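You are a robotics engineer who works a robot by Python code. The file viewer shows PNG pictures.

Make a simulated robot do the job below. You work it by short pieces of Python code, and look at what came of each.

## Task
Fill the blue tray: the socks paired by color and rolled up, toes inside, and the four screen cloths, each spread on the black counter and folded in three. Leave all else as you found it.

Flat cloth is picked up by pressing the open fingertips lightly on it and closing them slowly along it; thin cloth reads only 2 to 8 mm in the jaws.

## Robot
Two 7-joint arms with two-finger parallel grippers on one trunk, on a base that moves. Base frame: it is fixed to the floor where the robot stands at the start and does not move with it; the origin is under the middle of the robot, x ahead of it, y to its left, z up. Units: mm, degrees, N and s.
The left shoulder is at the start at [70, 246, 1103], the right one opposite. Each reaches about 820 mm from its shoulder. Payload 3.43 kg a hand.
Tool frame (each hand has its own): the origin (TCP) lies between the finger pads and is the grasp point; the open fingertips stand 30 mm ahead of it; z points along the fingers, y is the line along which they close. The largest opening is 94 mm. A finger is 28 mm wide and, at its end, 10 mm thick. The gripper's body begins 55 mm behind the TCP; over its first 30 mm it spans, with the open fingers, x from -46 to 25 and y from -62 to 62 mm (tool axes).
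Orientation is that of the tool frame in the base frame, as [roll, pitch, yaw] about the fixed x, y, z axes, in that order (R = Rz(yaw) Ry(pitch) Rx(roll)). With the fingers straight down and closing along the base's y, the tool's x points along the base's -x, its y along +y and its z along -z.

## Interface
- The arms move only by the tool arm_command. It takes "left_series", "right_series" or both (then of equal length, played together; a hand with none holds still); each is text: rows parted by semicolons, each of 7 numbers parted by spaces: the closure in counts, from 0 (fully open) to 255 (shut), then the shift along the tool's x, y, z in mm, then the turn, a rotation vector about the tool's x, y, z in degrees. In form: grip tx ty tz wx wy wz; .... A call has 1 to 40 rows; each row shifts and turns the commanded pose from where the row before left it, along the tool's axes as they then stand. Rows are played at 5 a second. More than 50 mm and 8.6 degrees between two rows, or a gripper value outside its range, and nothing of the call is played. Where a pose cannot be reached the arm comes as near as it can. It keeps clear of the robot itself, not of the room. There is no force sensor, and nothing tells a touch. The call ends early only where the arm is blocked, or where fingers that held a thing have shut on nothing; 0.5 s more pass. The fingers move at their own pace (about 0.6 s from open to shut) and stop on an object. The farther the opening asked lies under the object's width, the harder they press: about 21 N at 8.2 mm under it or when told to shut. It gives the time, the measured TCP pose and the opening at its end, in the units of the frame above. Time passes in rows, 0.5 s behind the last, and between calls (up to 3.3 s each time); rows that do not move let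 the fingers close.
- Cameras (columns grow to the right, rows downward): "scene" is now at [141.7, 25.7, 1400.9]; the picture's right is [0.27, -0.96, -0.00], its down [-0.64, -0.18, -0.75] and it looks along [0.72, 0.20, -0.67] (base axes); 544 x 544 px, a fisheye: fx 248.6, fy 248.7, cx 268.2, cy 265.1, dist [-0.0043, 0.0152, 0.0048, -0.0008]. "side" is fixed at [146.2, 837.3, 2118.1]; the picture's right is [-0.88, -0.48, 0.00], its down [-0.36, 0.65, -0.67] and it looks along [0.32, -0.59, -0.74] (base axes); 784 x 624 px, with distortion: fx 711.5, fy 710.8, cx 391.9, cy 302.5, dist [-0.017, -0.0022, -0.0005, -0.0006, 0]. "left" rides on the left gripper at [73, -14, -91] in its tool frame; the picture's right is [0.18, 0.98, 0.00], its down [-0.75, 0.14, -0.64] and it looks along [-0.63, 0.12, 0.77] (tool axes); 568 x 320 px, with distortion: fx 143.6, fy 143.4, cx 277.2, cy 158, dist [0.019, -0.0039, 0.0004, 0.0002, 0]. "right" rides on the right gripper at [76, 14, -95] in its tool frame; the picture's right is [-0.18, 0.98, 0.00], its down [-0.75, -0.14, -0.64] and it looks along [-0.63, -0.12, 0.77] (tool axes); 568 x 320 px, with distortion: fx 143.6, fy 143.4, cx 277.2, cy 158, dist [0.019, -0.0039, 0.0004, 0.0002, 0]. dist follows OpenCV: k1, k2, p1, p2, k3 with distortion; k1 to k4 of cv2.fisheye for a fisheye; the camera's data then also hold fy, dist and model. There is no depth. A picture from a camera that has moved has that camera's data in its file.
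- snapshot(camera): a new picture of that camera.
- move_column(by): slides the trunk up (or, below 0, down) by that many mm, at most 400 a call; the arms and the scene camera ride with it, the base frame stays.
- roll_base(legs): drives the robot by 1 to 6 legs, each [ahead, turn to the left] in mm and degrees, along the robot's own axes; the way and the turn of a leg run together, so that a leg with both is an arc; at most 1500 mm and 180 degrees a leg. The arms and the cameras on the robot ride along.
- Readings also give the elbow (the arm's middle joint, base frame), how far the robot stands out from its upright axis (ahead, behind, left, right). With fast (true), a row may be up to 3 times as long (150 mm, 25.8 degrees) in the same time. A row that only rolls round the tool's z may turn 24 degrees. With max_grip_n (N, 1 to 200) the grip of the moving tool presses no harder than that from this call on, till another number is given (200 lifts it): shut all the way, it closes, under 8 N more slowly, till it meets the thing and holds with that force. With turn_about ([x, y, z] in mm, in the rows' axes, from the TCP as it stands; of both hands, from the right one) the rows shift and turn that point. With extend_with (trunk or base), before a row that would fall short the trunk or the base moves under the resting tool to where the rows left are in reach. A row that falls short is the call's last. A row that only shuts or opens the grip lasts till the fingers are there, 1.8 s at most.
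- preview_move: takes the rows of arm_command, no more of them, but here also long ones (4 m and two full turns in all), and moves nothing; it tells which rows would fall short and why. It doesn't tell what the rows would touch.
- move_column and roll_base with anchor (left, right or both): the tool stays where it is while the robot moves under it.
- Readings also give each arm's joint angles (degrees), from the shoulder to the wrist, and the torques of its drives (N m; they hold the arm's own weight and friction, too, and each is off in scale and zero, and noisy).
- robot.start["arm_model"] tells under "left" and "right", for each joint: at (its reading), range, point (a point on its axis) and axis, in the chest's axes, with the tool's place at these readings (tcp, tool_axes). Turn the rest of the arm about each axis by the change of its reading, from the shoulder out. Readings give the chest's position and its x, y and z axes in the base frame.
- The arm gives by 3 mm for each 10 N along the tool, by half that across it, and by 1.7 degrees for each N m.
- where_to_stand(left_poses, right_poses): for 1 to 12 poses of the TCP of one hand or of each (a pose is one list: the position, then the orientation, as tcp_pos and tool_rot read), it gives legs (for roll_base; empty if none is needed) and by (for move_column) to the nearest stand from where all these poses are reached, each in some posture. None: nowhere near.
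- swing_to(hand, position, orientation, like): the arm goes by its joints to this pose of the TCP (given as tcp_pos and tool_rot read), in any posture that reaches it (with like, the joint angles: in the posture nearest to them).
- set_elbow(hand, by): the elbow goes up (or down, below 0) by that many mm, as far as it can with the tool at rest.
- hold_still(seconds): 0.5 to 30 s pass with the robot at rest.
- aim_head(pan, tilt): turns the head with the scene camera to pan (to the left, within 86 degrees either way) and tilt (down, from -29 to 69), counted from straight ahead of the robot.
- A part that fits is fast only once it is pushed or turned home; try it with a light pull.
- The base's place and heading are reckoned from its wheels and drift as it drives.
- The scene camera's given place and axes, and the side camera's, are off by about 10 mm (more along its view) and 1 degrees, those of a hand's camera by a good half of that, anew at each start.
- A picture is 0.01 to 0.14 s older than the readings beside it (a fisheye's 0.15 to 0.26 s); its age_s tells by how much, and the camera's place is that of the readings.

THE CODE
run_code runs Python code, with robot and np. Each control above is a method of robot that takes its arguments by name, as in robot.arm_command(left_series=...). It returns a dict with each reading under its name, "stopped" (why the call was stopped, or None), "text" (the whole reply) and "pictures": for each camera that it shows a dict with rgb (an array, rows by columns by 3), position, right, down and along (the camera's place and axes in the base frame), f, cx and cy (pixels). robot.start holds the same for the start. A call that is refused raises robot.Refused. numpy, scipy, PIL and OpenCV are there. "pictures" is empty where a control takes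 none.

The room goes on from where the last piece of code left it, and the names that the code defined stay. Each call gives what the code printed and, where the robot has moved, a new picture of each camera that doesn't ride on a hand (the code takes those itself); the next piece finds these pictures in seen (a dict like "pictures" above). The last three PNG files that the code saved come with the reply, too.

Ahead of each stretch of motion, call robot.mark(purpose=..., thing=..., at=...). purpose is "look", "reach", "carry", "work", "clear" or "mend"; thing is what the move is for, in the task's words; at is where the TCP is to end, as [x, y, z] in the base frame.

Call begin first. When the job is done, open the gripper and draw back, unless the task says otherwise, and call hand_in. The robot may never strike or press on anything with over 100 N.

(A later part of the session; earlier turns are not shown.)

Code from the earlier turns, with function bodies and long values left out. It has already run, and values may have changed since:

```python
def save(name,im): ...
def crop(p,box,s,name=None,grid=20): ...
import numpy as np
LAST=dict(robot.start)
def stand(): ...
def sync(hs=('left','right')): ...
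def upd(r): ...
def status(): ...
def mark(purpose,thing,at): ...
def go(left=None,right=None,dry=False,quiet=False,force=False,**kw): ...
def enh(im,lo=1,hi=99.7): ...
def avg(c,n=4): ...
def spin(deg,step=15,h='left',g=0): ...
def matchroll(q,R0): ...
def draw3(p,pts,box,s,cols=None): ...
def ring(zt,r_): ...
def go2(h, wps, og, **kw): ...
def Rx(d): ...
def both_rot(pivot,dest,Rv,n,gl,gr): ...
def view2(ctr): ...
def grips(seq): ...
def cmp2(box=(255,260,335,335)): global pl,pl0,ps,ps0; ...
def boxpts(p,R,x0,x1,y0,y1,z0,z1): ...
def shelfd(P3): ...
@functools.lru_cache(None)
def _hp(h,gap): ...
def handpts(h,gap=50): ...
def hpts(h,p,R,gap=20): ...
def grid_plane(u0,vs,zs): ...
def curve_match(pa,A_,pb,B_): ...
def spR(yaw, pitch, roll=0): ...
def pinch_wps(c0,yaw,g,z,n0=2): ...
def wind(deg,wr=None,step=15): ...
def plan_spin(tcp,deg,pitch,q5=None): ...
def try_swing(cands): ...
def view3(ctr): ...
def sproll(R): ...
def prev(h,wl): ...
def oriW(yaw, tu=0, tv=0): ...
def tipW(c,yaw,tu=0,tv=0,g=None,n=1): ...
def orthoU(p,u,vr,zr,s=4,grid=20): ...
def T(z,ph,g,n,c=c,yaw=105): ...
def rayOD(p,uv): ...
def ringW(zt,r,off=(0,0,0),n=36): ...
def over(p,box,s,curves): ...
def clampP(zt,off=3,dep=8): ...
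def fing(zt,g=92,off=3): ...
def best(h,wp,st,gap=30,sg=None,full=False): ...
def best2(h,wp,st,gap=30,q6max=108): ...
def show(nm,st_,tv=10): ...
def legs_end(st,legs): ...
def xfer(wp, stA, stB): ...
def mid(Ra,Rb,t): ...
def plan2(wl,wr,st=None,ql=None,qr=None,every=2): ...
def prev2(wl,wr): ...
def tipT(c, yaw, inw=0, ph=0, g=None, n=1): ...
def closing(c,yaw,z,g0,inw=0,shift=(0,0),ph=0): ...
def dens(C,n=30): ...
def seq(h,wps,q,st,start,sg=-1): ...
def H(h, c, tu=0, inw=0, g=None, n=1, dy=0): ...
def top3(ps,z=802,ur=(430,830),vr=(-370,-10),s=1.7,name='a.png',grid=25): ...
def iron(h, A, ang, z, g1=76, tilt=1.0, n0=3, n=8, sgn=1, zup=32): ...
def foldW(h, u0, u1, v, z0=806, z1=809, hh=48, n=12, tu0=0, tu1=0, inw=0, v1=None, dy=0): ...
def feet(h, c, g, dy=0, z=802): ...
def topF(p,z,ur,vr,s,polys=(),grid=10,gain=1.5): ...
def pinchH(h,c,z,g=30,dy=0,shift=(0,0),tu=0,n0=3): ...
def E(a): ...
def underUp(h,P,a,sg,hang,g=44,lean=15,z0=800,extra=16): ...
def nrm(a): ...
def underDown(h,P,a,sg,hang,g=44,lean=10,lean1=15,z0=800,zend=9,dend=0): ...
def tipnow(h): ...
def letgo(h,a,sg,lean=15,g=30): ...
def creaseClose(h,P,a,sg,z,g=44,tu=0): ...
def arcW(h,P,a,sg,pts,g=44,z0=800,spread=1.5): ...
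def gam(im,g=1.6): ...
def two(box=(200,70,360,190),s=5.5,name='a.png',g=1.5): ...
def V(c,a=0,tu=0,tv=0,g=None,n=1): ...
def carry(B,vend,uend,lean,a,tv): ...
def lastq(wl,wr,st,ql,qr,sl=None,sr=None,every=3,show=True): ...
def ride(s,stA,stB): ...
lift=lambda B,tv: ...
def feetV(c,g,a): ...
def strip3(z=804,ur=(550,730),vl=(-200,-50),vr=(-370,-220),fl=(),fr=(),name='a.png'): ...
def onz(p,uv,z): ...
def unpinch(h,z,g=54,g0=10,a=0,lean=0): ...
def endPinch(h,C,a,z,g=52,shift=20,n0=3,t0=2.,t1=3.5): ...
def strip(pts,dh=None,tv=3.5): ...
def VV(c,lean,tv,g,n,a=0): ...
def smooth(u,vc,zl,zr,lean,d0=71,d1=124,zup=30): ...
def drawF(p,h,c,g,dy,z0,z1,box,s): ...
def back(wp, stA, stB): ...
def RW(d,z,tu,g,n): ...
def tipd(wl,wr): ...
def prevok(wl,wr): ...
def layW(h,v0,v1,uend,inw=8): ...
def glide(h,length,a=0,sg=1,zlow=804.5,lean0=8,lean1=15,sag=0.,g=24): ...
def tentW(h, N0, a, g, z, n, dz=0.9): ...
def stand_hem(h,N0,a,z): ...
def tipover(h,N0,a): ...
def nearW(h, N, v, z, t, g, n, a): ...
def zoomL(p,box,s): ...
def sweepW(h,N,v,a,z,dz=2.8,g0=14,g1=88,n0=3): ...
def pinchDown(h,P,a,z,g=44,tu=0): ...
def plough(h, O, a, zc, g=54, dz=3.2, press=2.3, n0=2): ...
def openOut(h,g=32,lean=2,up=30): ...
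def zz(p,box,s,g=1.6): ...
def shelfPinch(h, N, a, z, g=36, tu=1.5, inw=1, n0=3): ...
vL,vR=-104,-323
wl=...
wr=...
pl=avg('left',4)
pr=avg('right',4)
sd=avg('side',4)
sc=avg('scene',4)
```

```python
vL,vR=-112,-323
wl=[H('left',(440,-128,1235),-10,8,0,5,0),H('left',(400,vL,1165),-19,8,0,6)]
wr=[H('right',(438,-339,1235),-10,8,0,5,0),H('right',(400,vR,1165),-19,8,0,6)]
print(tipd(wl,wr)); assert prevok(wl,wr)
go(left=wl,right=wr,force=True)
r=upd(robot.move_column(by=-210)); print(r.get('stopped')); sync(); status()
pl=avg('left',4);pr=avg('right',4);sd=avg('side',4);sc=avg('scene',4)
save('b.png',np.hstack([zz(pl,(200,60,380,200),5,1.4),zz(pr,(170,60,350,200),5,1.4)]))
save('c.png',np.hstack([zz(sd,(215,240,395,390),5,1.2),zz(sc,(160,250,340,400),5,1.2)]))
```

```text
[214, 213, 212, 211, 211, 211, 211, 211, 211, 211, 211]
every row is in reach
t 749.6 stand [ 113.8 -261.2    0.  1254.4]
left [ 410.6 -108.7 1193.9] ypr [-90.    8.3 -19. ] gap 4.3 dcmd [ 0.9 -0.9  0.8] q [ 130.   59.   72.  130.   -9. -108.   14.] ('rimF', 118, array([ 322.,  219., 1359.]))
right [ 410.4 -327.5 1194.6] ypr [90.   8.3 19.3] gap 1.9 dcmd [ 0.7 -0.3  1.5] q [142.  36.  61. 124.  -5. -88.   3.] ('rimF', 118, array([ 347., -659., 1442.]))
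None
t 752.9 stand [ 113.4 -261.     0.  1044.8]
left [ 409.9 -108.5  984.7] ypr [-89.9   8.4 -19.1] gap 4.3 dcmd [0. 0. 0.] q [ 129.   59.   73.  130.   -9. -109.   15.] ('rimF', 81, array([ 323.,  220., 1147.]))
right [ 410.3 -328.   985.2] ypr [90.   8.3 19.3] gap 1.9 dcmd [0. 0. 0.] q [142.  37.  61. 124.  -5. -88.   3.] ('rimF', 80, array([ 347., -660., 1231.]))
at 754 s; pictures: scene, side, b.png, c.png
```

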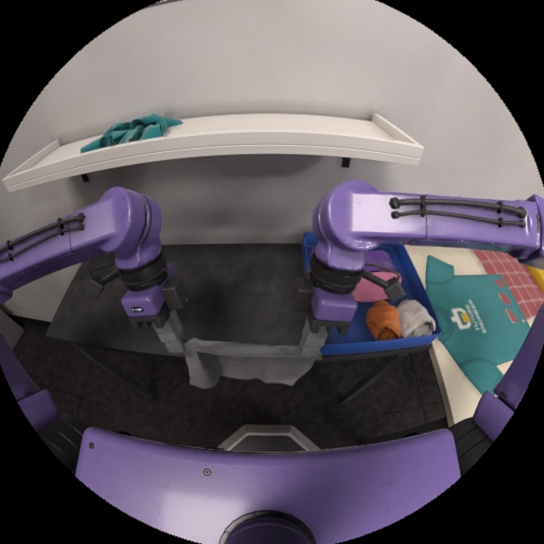

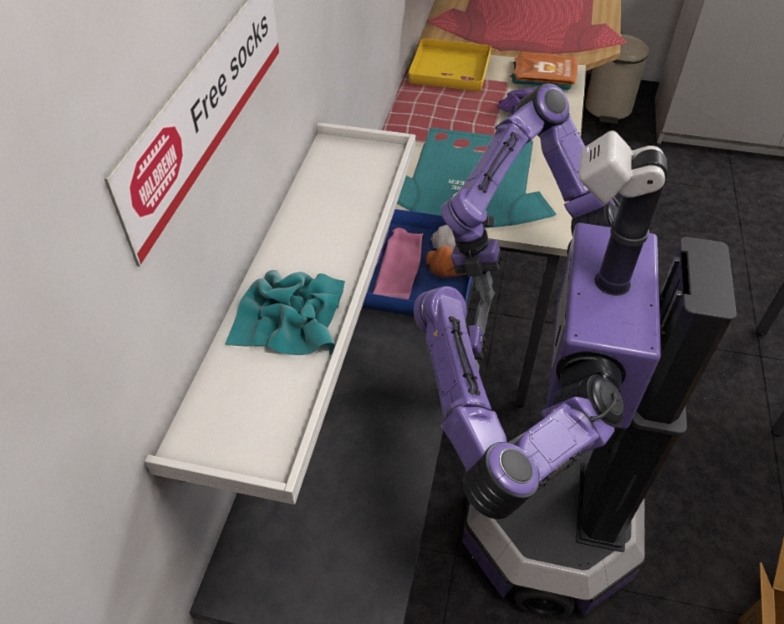

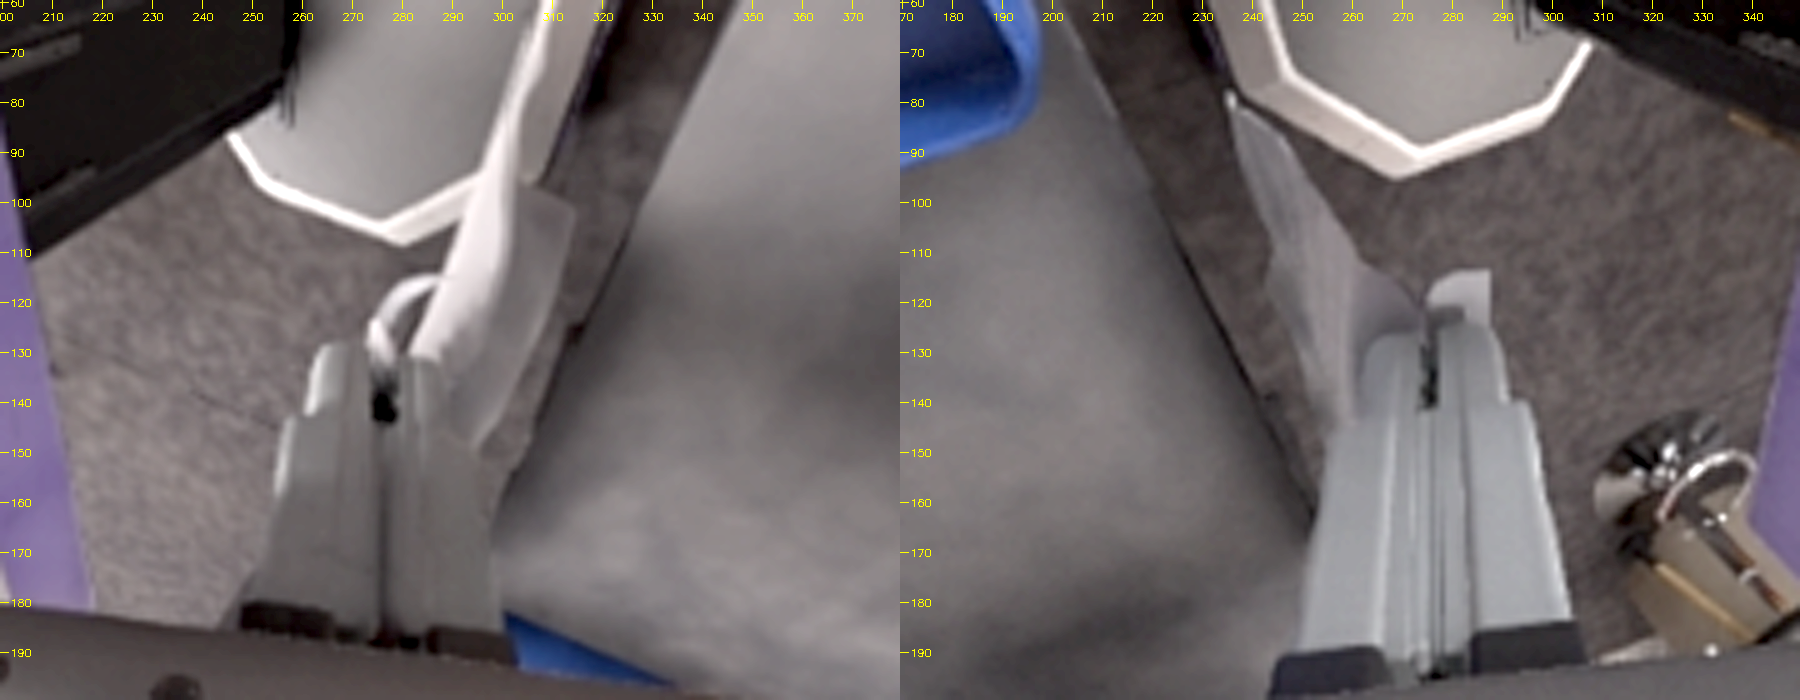

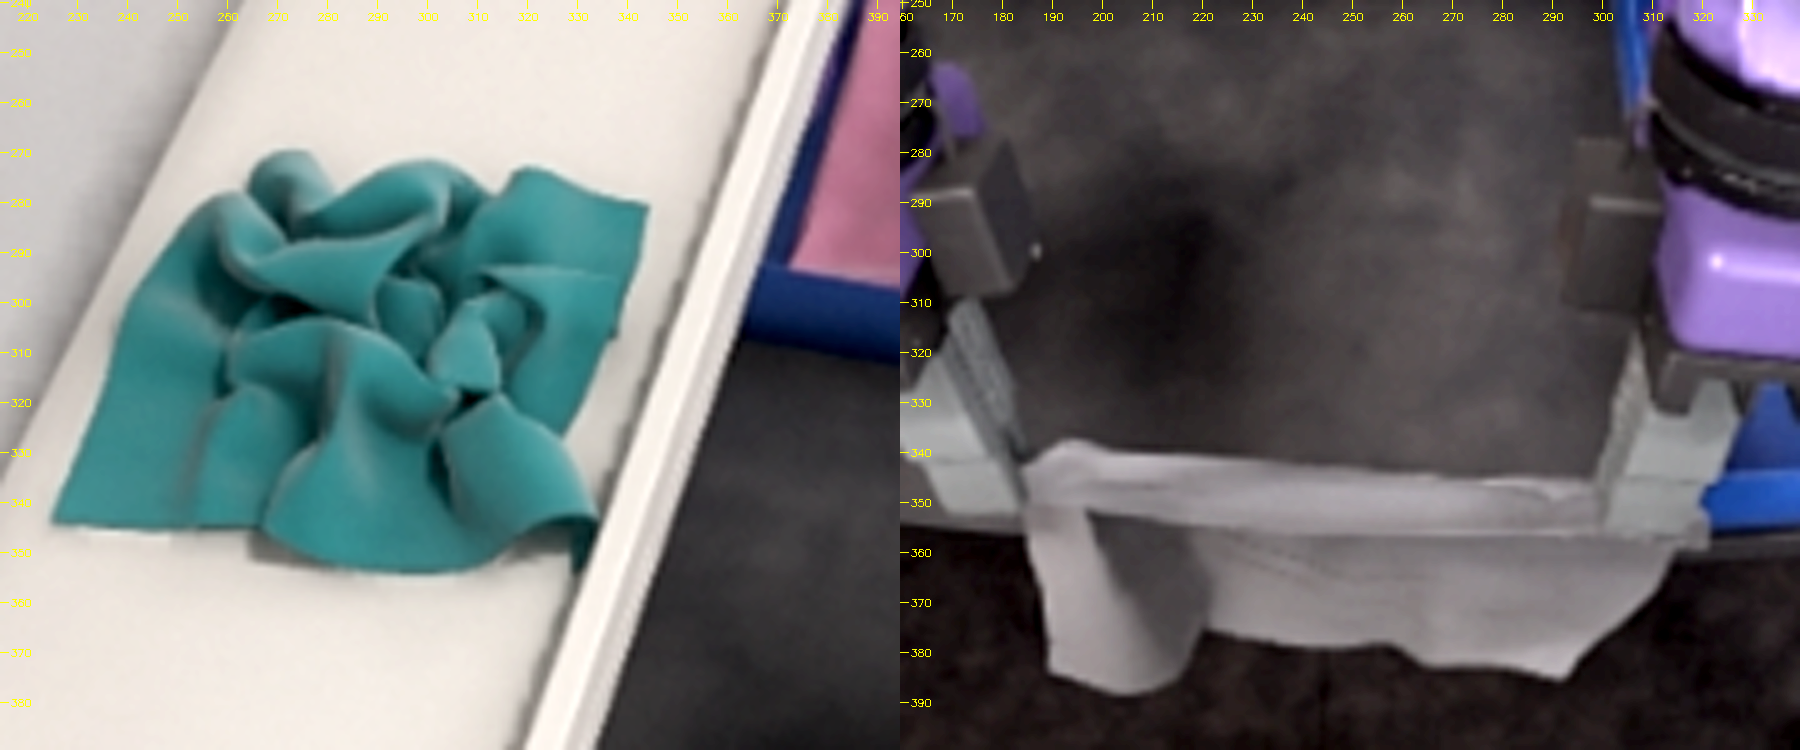

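```python
wl=[H('left',(400,-84,930),-20,8,0,4)]+layW('left',-64,-76,682); wr=[H('right',(400,-295,930),-20,8,0,4)]+layW('right',-275,-287,697)
wl[1]=H('left',(415,-65,888),-22,8,0,4); wr[1]=H('right',(415,-276,888),-22,8,0,4)
print(tipd(wl,wr))
_=lastq(wl,wr,stand(),np.array(LAST['left_joint angles']),np.array(LAST['right_joint angles']),every=4)
assert prevok(wl,wr)
mark('work','grey screen cloth, spread on the black counter',(686,-181,838))
go(left=wl,right=wr,force=True)
pl=avg('left',4); pr=avg('right',4); sc=avg('scene',6)
top3((pl,sc,pr),802,(430,780),(-350,10),s=1.7)
two((190,60,370,200),5,'b.png',1.2)
```

```text
[211, 211, 211, 211, 211, 211, 211, 211, 211, 211, 211, 211, 211, 211, 211, 211, 211, 211, 211, 211, 211, 211, 212, 212, 212, 211, 211, 212]
0 [ 410. -103.  980.] (array([ 130,   60,   71,  131,   -9, -109,   13]), ('rimF', 81)) | [ 410. -323.  981.] (array([140,  36,  62, 124,  -6, -87,   4]), ('rimF', 80)) 146
4 [412. -74. 949.] (array([ 131,   65,   63,  133,  -14, -109,    9]), ('rimF', 85)) | [ 412. -293.  949.] (array([134,  30,  64, 122, -11, -82,   4]), ('rimF', 85)) 145
8 [434. -61. 905.] (array([ 122,   66,   62,  129,  -22, -107,    3]), ('rimF', 88)) | [ 434. -280.  905.] (array([127,  25,  61, 117, -16, -78,   0]), ('trayN', 71)) 145
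12 [491. -65. 866.] (array([ 114,   57,   62,  117,  -27, -102,   -5]), ('top', 90)) | [ 491. -284.  866.] (array([119,  22,  58, 106, -19, -80,  -6]), ('trayL', 53)) 145
16 [553. -70. 849.] (array([ 108,   50,   66,  107,  -35, -100,   -8]), ('top', 83)) | [ 552. -287.  849.] (array([116,  19,  58,  95, -25, -82,  -8]), ('trayL', 48)) 136
20 [608. -74. 843.] (array([104,  46,  71, 100, -46, -97, -10]), ('top', 90)) | [ 618. -288.  843.] (array([113,  14,  58,  86, -33, -81, -10]), ('trayL', 54)) 117
24 [654. -76. 840.] (array([101,  43,  73,  96, -57, -93, -12]), ('top', 90)) | [ 670. -288.  840.] (array([112,  11,  57,  78, -41, -78, -12]), ('trayL', 55)) 103
27 [678. -76. 838.] (array([101,  42,  73,  93, -63, -89, -13]), ('top', 84)) | [ 693. -287.  838.] (array([112,   9,  56,  75, -46, -75, -12]), ('trayL', 53)) 96
every row is in reach
t 760.2 stand [ 113.4 -260.9    0.  1044.6]
left [677.9 -76.4 838.4] ypr [-90.3  -0.1   7.7] gap 4.6 dcmd [ 0.1 -0.4  0.2] q [104.  41.  69.  93. -61. -87. -14.] ('top', 85, array([ 416.,  153., 1091.]))
right [ 693.  -285.2  838.9] ypr [90.5 -0.1 -7.9] gap 1.9 dcmd [0.2 1.8 0.7] q [115.   6.  50.  75. -40. -71. -16.] ('trayL', 55, array([ 454., -513., 1151.]))
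at 760 s; pictures: scene, side, a.png, b.png
```

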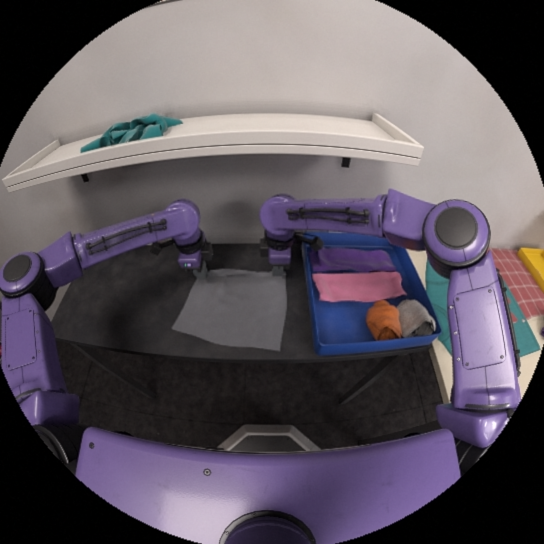

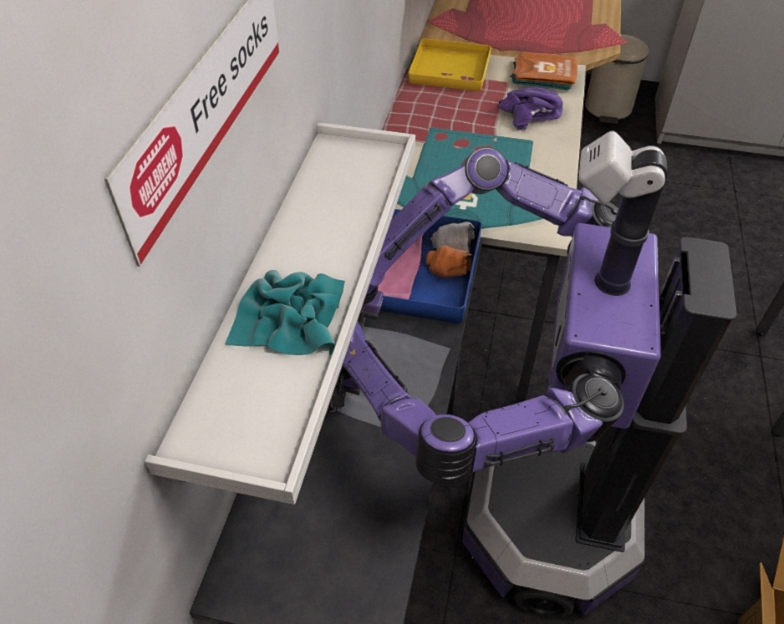

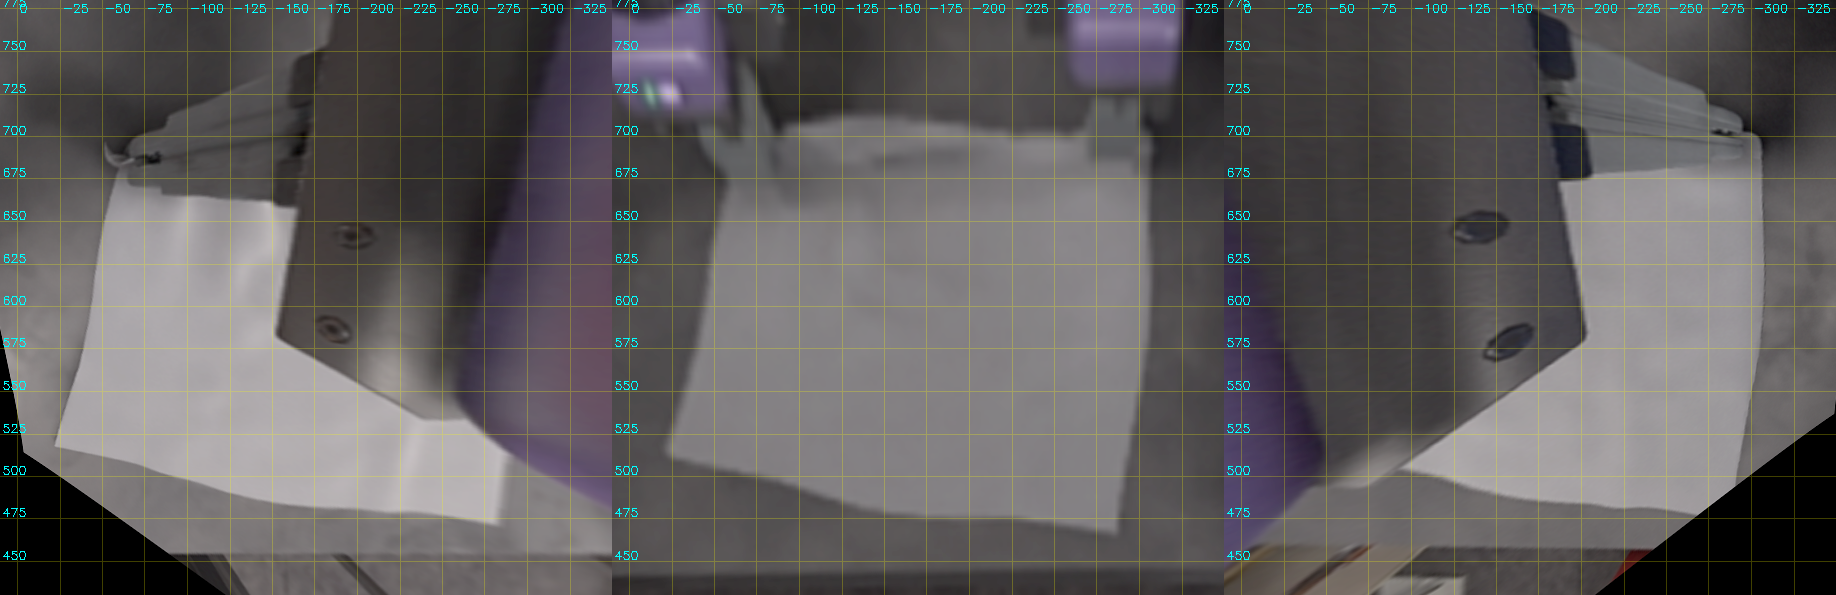

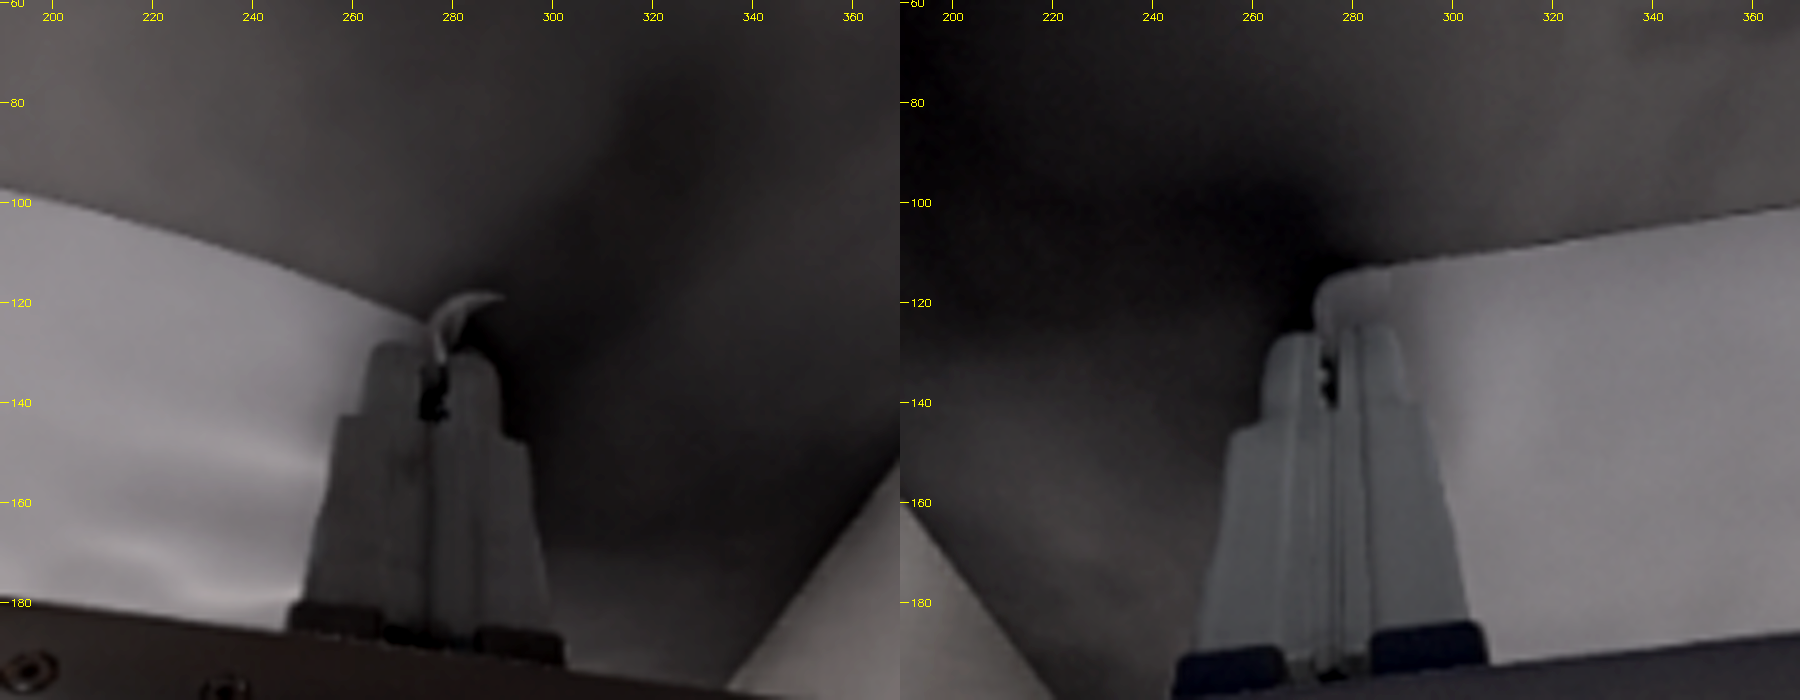

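```python
wl=[H('left',(683,-77,808),6,0,0,4),H('left',(688,-77,808),2,0,26,2),H('left',(688,-77,836),2,0,30,3),H('left',(660,-78,838),3,0,16,3)]
wr=[H('right',(720,-284,808),6,0,0,4),H('right',(725,-284,808),2,0,26,2),H('right',(725,-284,836),2,0,30,3),H('right',(690,-278,838),3,0,16,3)]
print(tipd(wl,wr)[:5]); assert go(left=wl,right=wr,dry=True)
go(left=wl,right=wr)
pl=avg('left',6); pr=avg('right',6); sc=avg('scene',8)
save('a.png',np.hstack([gam(enh(topF(pl,802,(620,790),(-170,-20),5.5,gain=1.0),.5,99.7),1.3),gam(enh(topF(pr,802,(620,790),(-330,-180),5.5,gain=1.0),.5,99.7),1.3)]))
two((200,70,370,195),5.5,'b.png',g=1.3)
save('c.png',gam(enh(crop(sc,(165,245,300,355),10),.5,99.),1.2))
```

```text
[211, 210, 210, 210, 210]
left step [13.2  2. ] added 0 left rows 12 bad [] clear (('rimF', 62), 8) margin 50.0 J4 maxdq 4.0 qend [109.  41.  67.  94. -51. -93. -13.] elb [ 411.  153. 1112.]
right step [16.3  2. ] added 0 right rows 12 bad [] clear (('rimF', 39), 10) margin 23.0 J2 maxdq 6.0 qend [116.   5.  52.  70. -31. -80. -17.] elb [ 453. -506. 1155.]
t 763.2 stand [ 113.7 -261.1    0.  1044.7]
left [659.4 -78.6 867.7] ypr [-90.3  -0.4   2.9] gap 15.7 dcmd [ 0.9 -0.6 -0.3] q [108.  41.  69.  94. -51. -94. -12.] ('shelf', 65, array([ 413.,  153., 1107.]))
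right [ 688.2 -277.1  867.8] ypr [90.4 -0.  -3. ] gap 16.2 dcmd [-0.2  0.9 -0.2] q [115.   5.  53.  70. -32. -81. -16.] ('rimF', 39, array([ 454., -508., 1153.]))
at 763 s; pictures: scene, side, a.png, b.png, c.png
```

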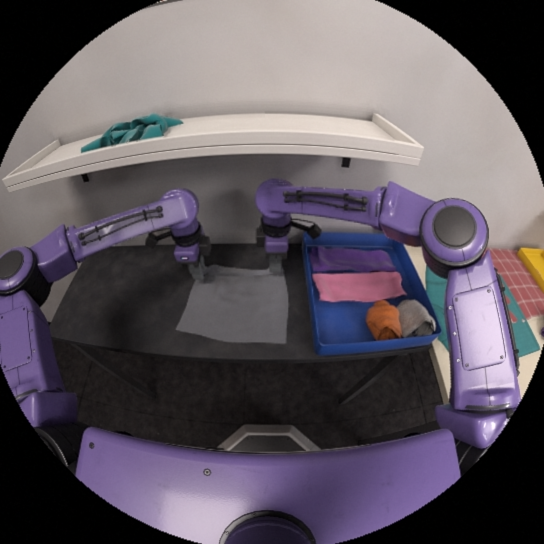

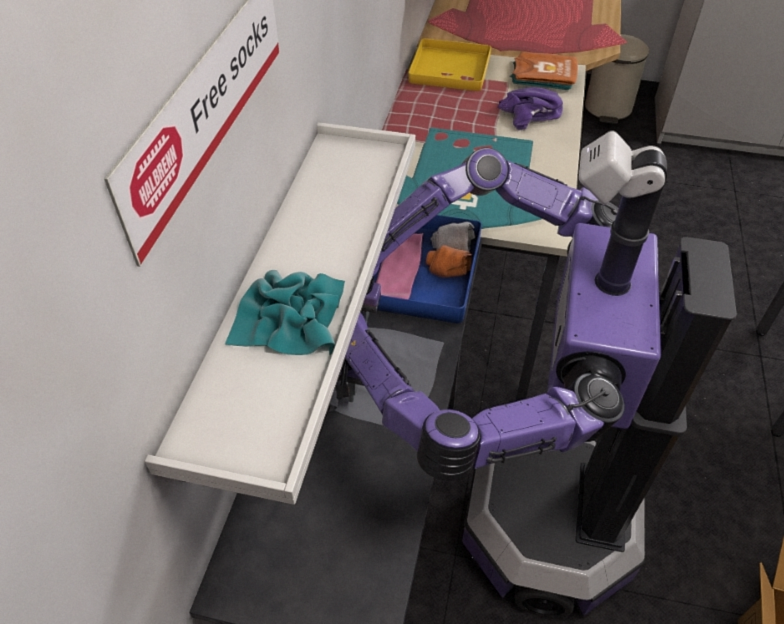

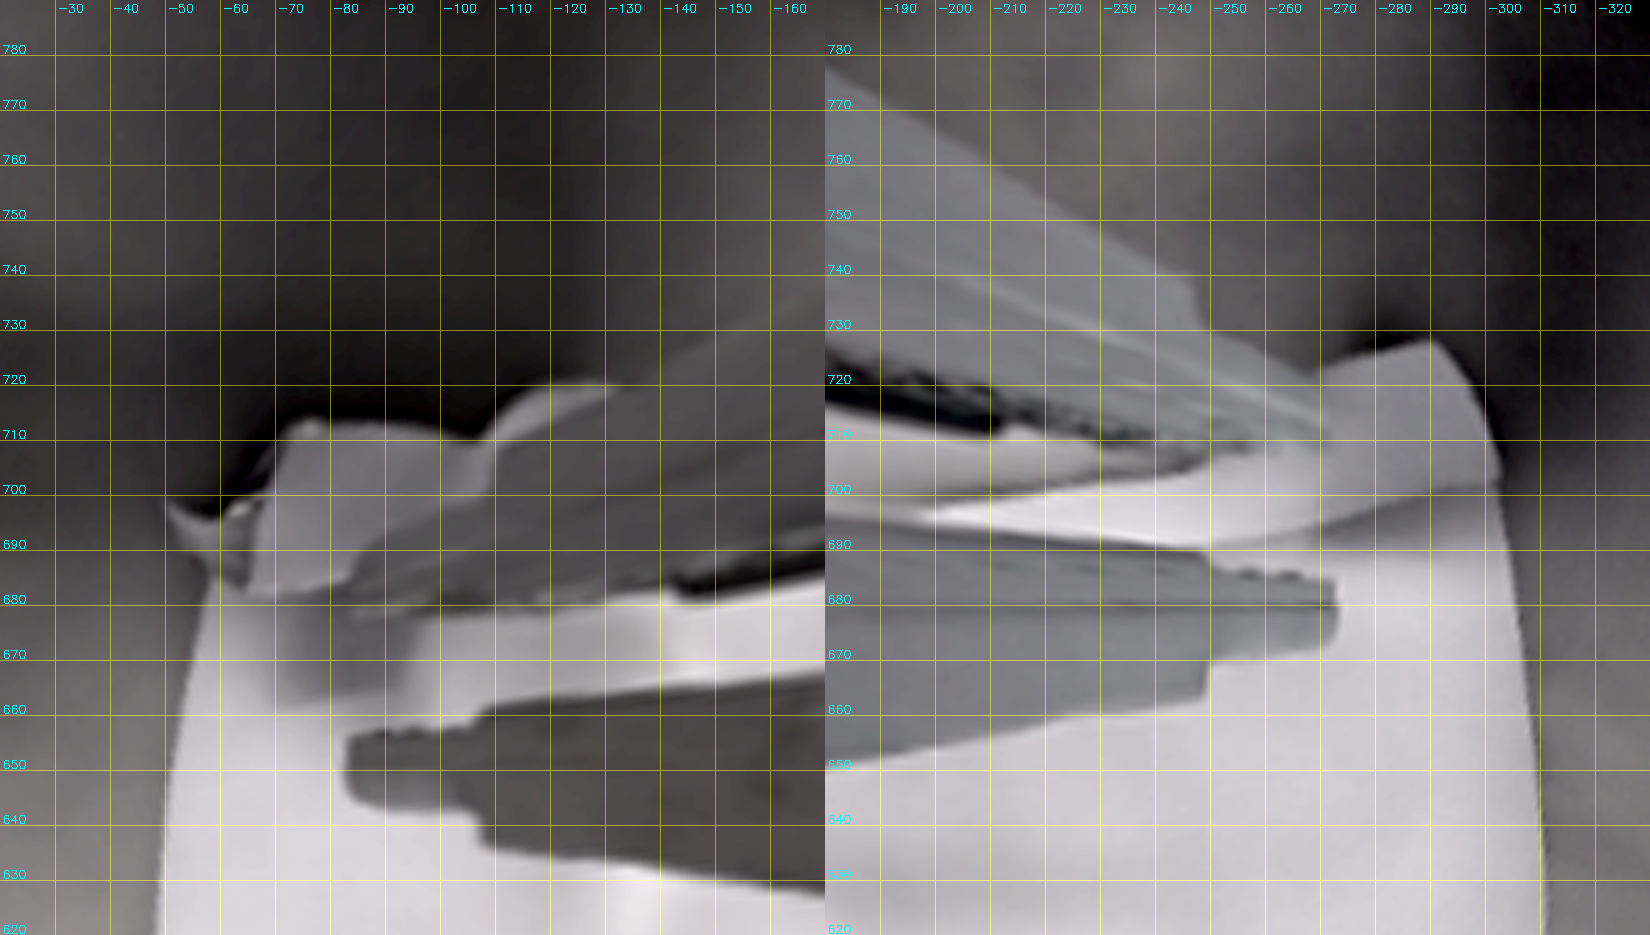

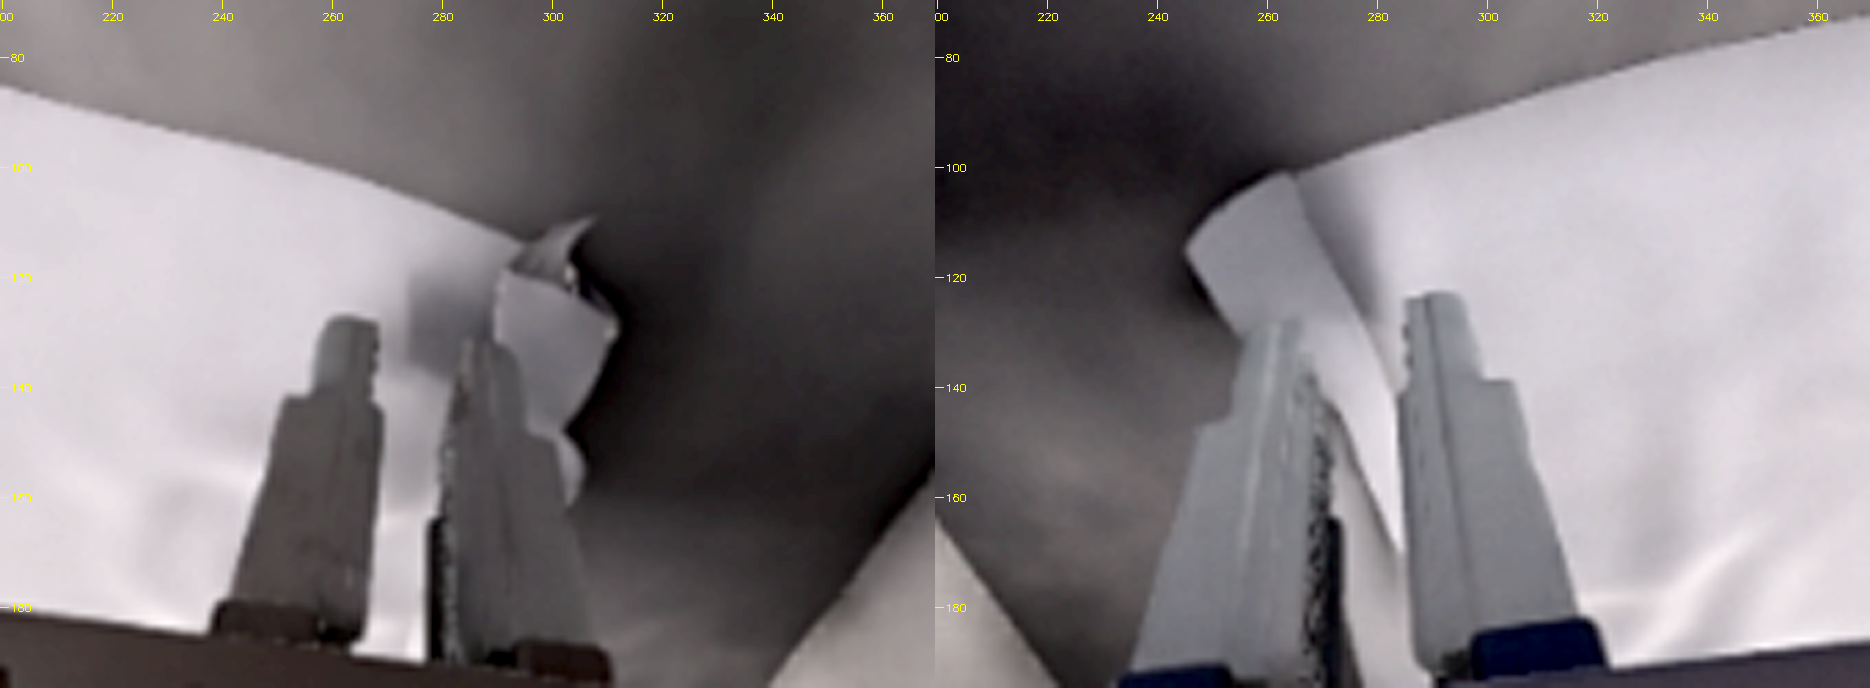

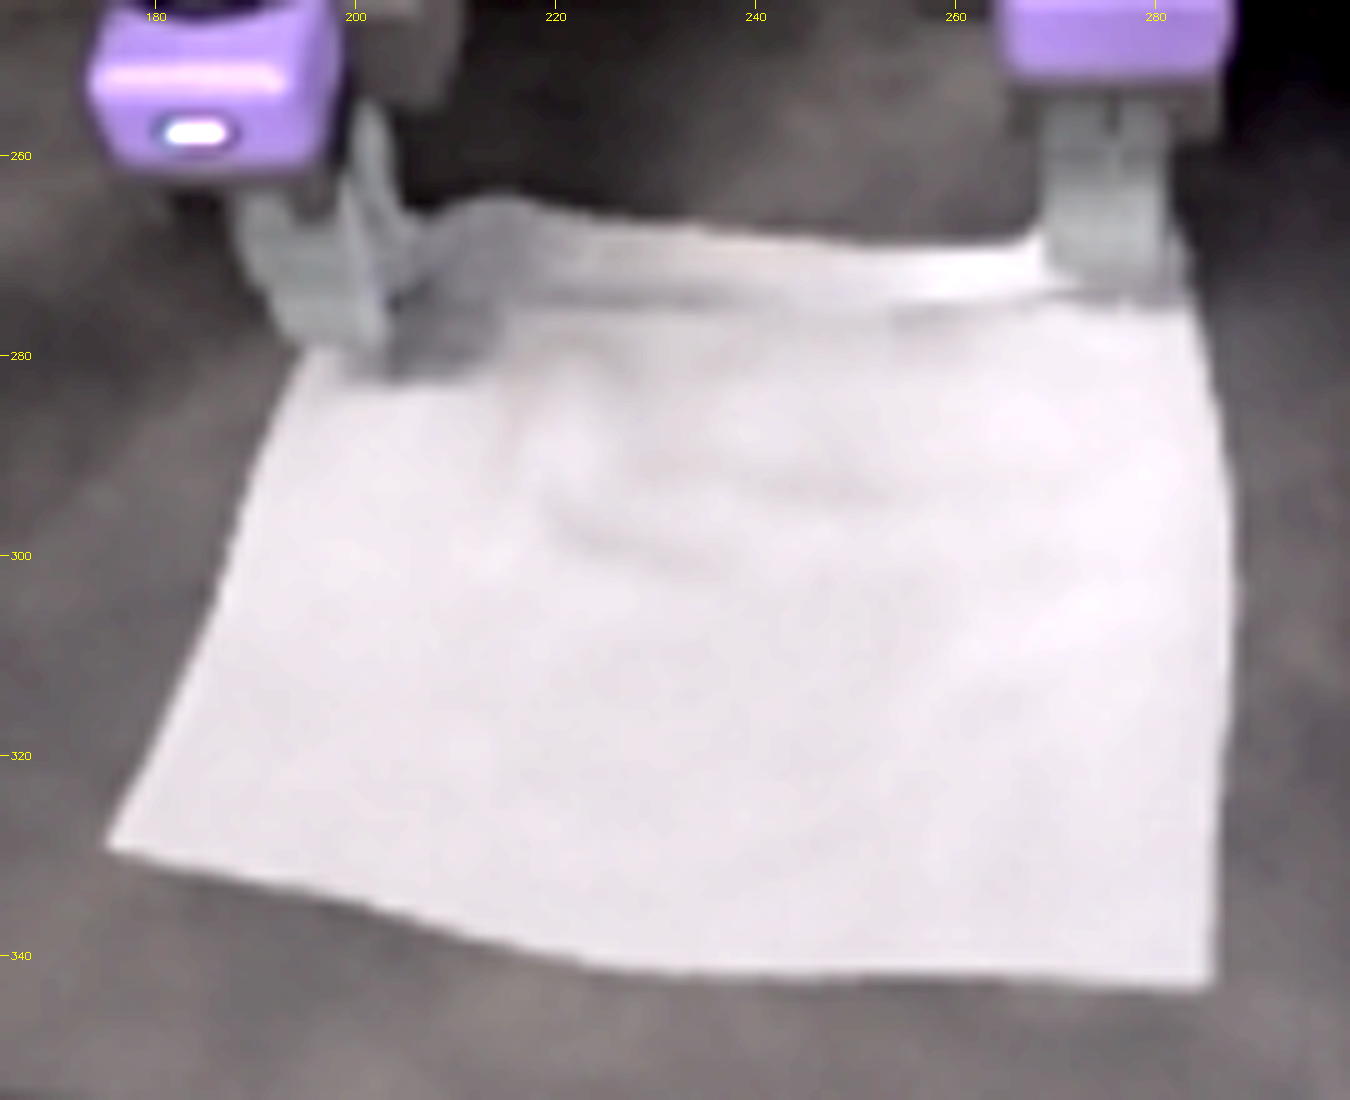

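```python
wl,wr=sweepW('left',653,-79,-4,798.7,g1=92),sweepW('right',666,-277,0,799.6,g1=82)
assert go(left=wl,right=wr,dry=True)
mark('work','grey screen cloth (smooth the far edge out)',(703,-180,830))
go(left=wl,right=wr)
pl=avg('left',6); pr=avg('right',6); sc=avg('scene',8)
def farview(ur=(640,810)):
    save('a.png',np.hstack([gam(enh(topF(pl,802,ur,(-180,-30),5.5,gain=1.0),.5,99.7),1.3),gam(enh(topF(pr,802,ur,(-330,-180),5.5,gain=1.0),.5,99.7),1.3)]))
    two((200,70,370,195),5.5,'b.png',g=1.3)
    save('c.png',gam(enh(crop(sc,(165,240,300,355),10),.5,99.7),1.0))
farview()
```

```text
left step [12.6  1.8] added 0 left rows 19 bad [] clear (('wall', 69), 18) margin 46.0 J4 maxdq 3.0 qend [105.  33.  64.  81. -50. -88. -25.] elb [ 436.  120. 1098.]
right step [14.8  1.2] added 0 right rows 19 bad [] clear (('rimF', 45), 0) margin 26.0 J2 maxdq 4.0 qend [108.   3.  55.  62. -34. -82. -18.] elb [ 466. -497. 1117.]
t 768.2 stand [ 1.1250e+02 -2.6110e+02  1.0000e-01  1.0438e+03]
left [697.5 -82.5 831.8] ypr [-94.4  -0.4   1.5] gap 92.3 dcmd [-0.5 -0.3  1.6] q [101.  34.  70.  80. -52. -93. -23.] ('wall', 69, array([ 435.,  124., 1083.]))
right [ 705.7 -276.5  832.7] ypr [90.2 -0.3 -1.6] gap 79.7 dcmd [-0.4  0.5  1.6] q [109.   1.  52.  61. -31. -81. -20.] ('wall', 63, array([ 462., -490., 1122.]))
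at 768 s; pictures: scene, side, a.png, b.png, c.png
```

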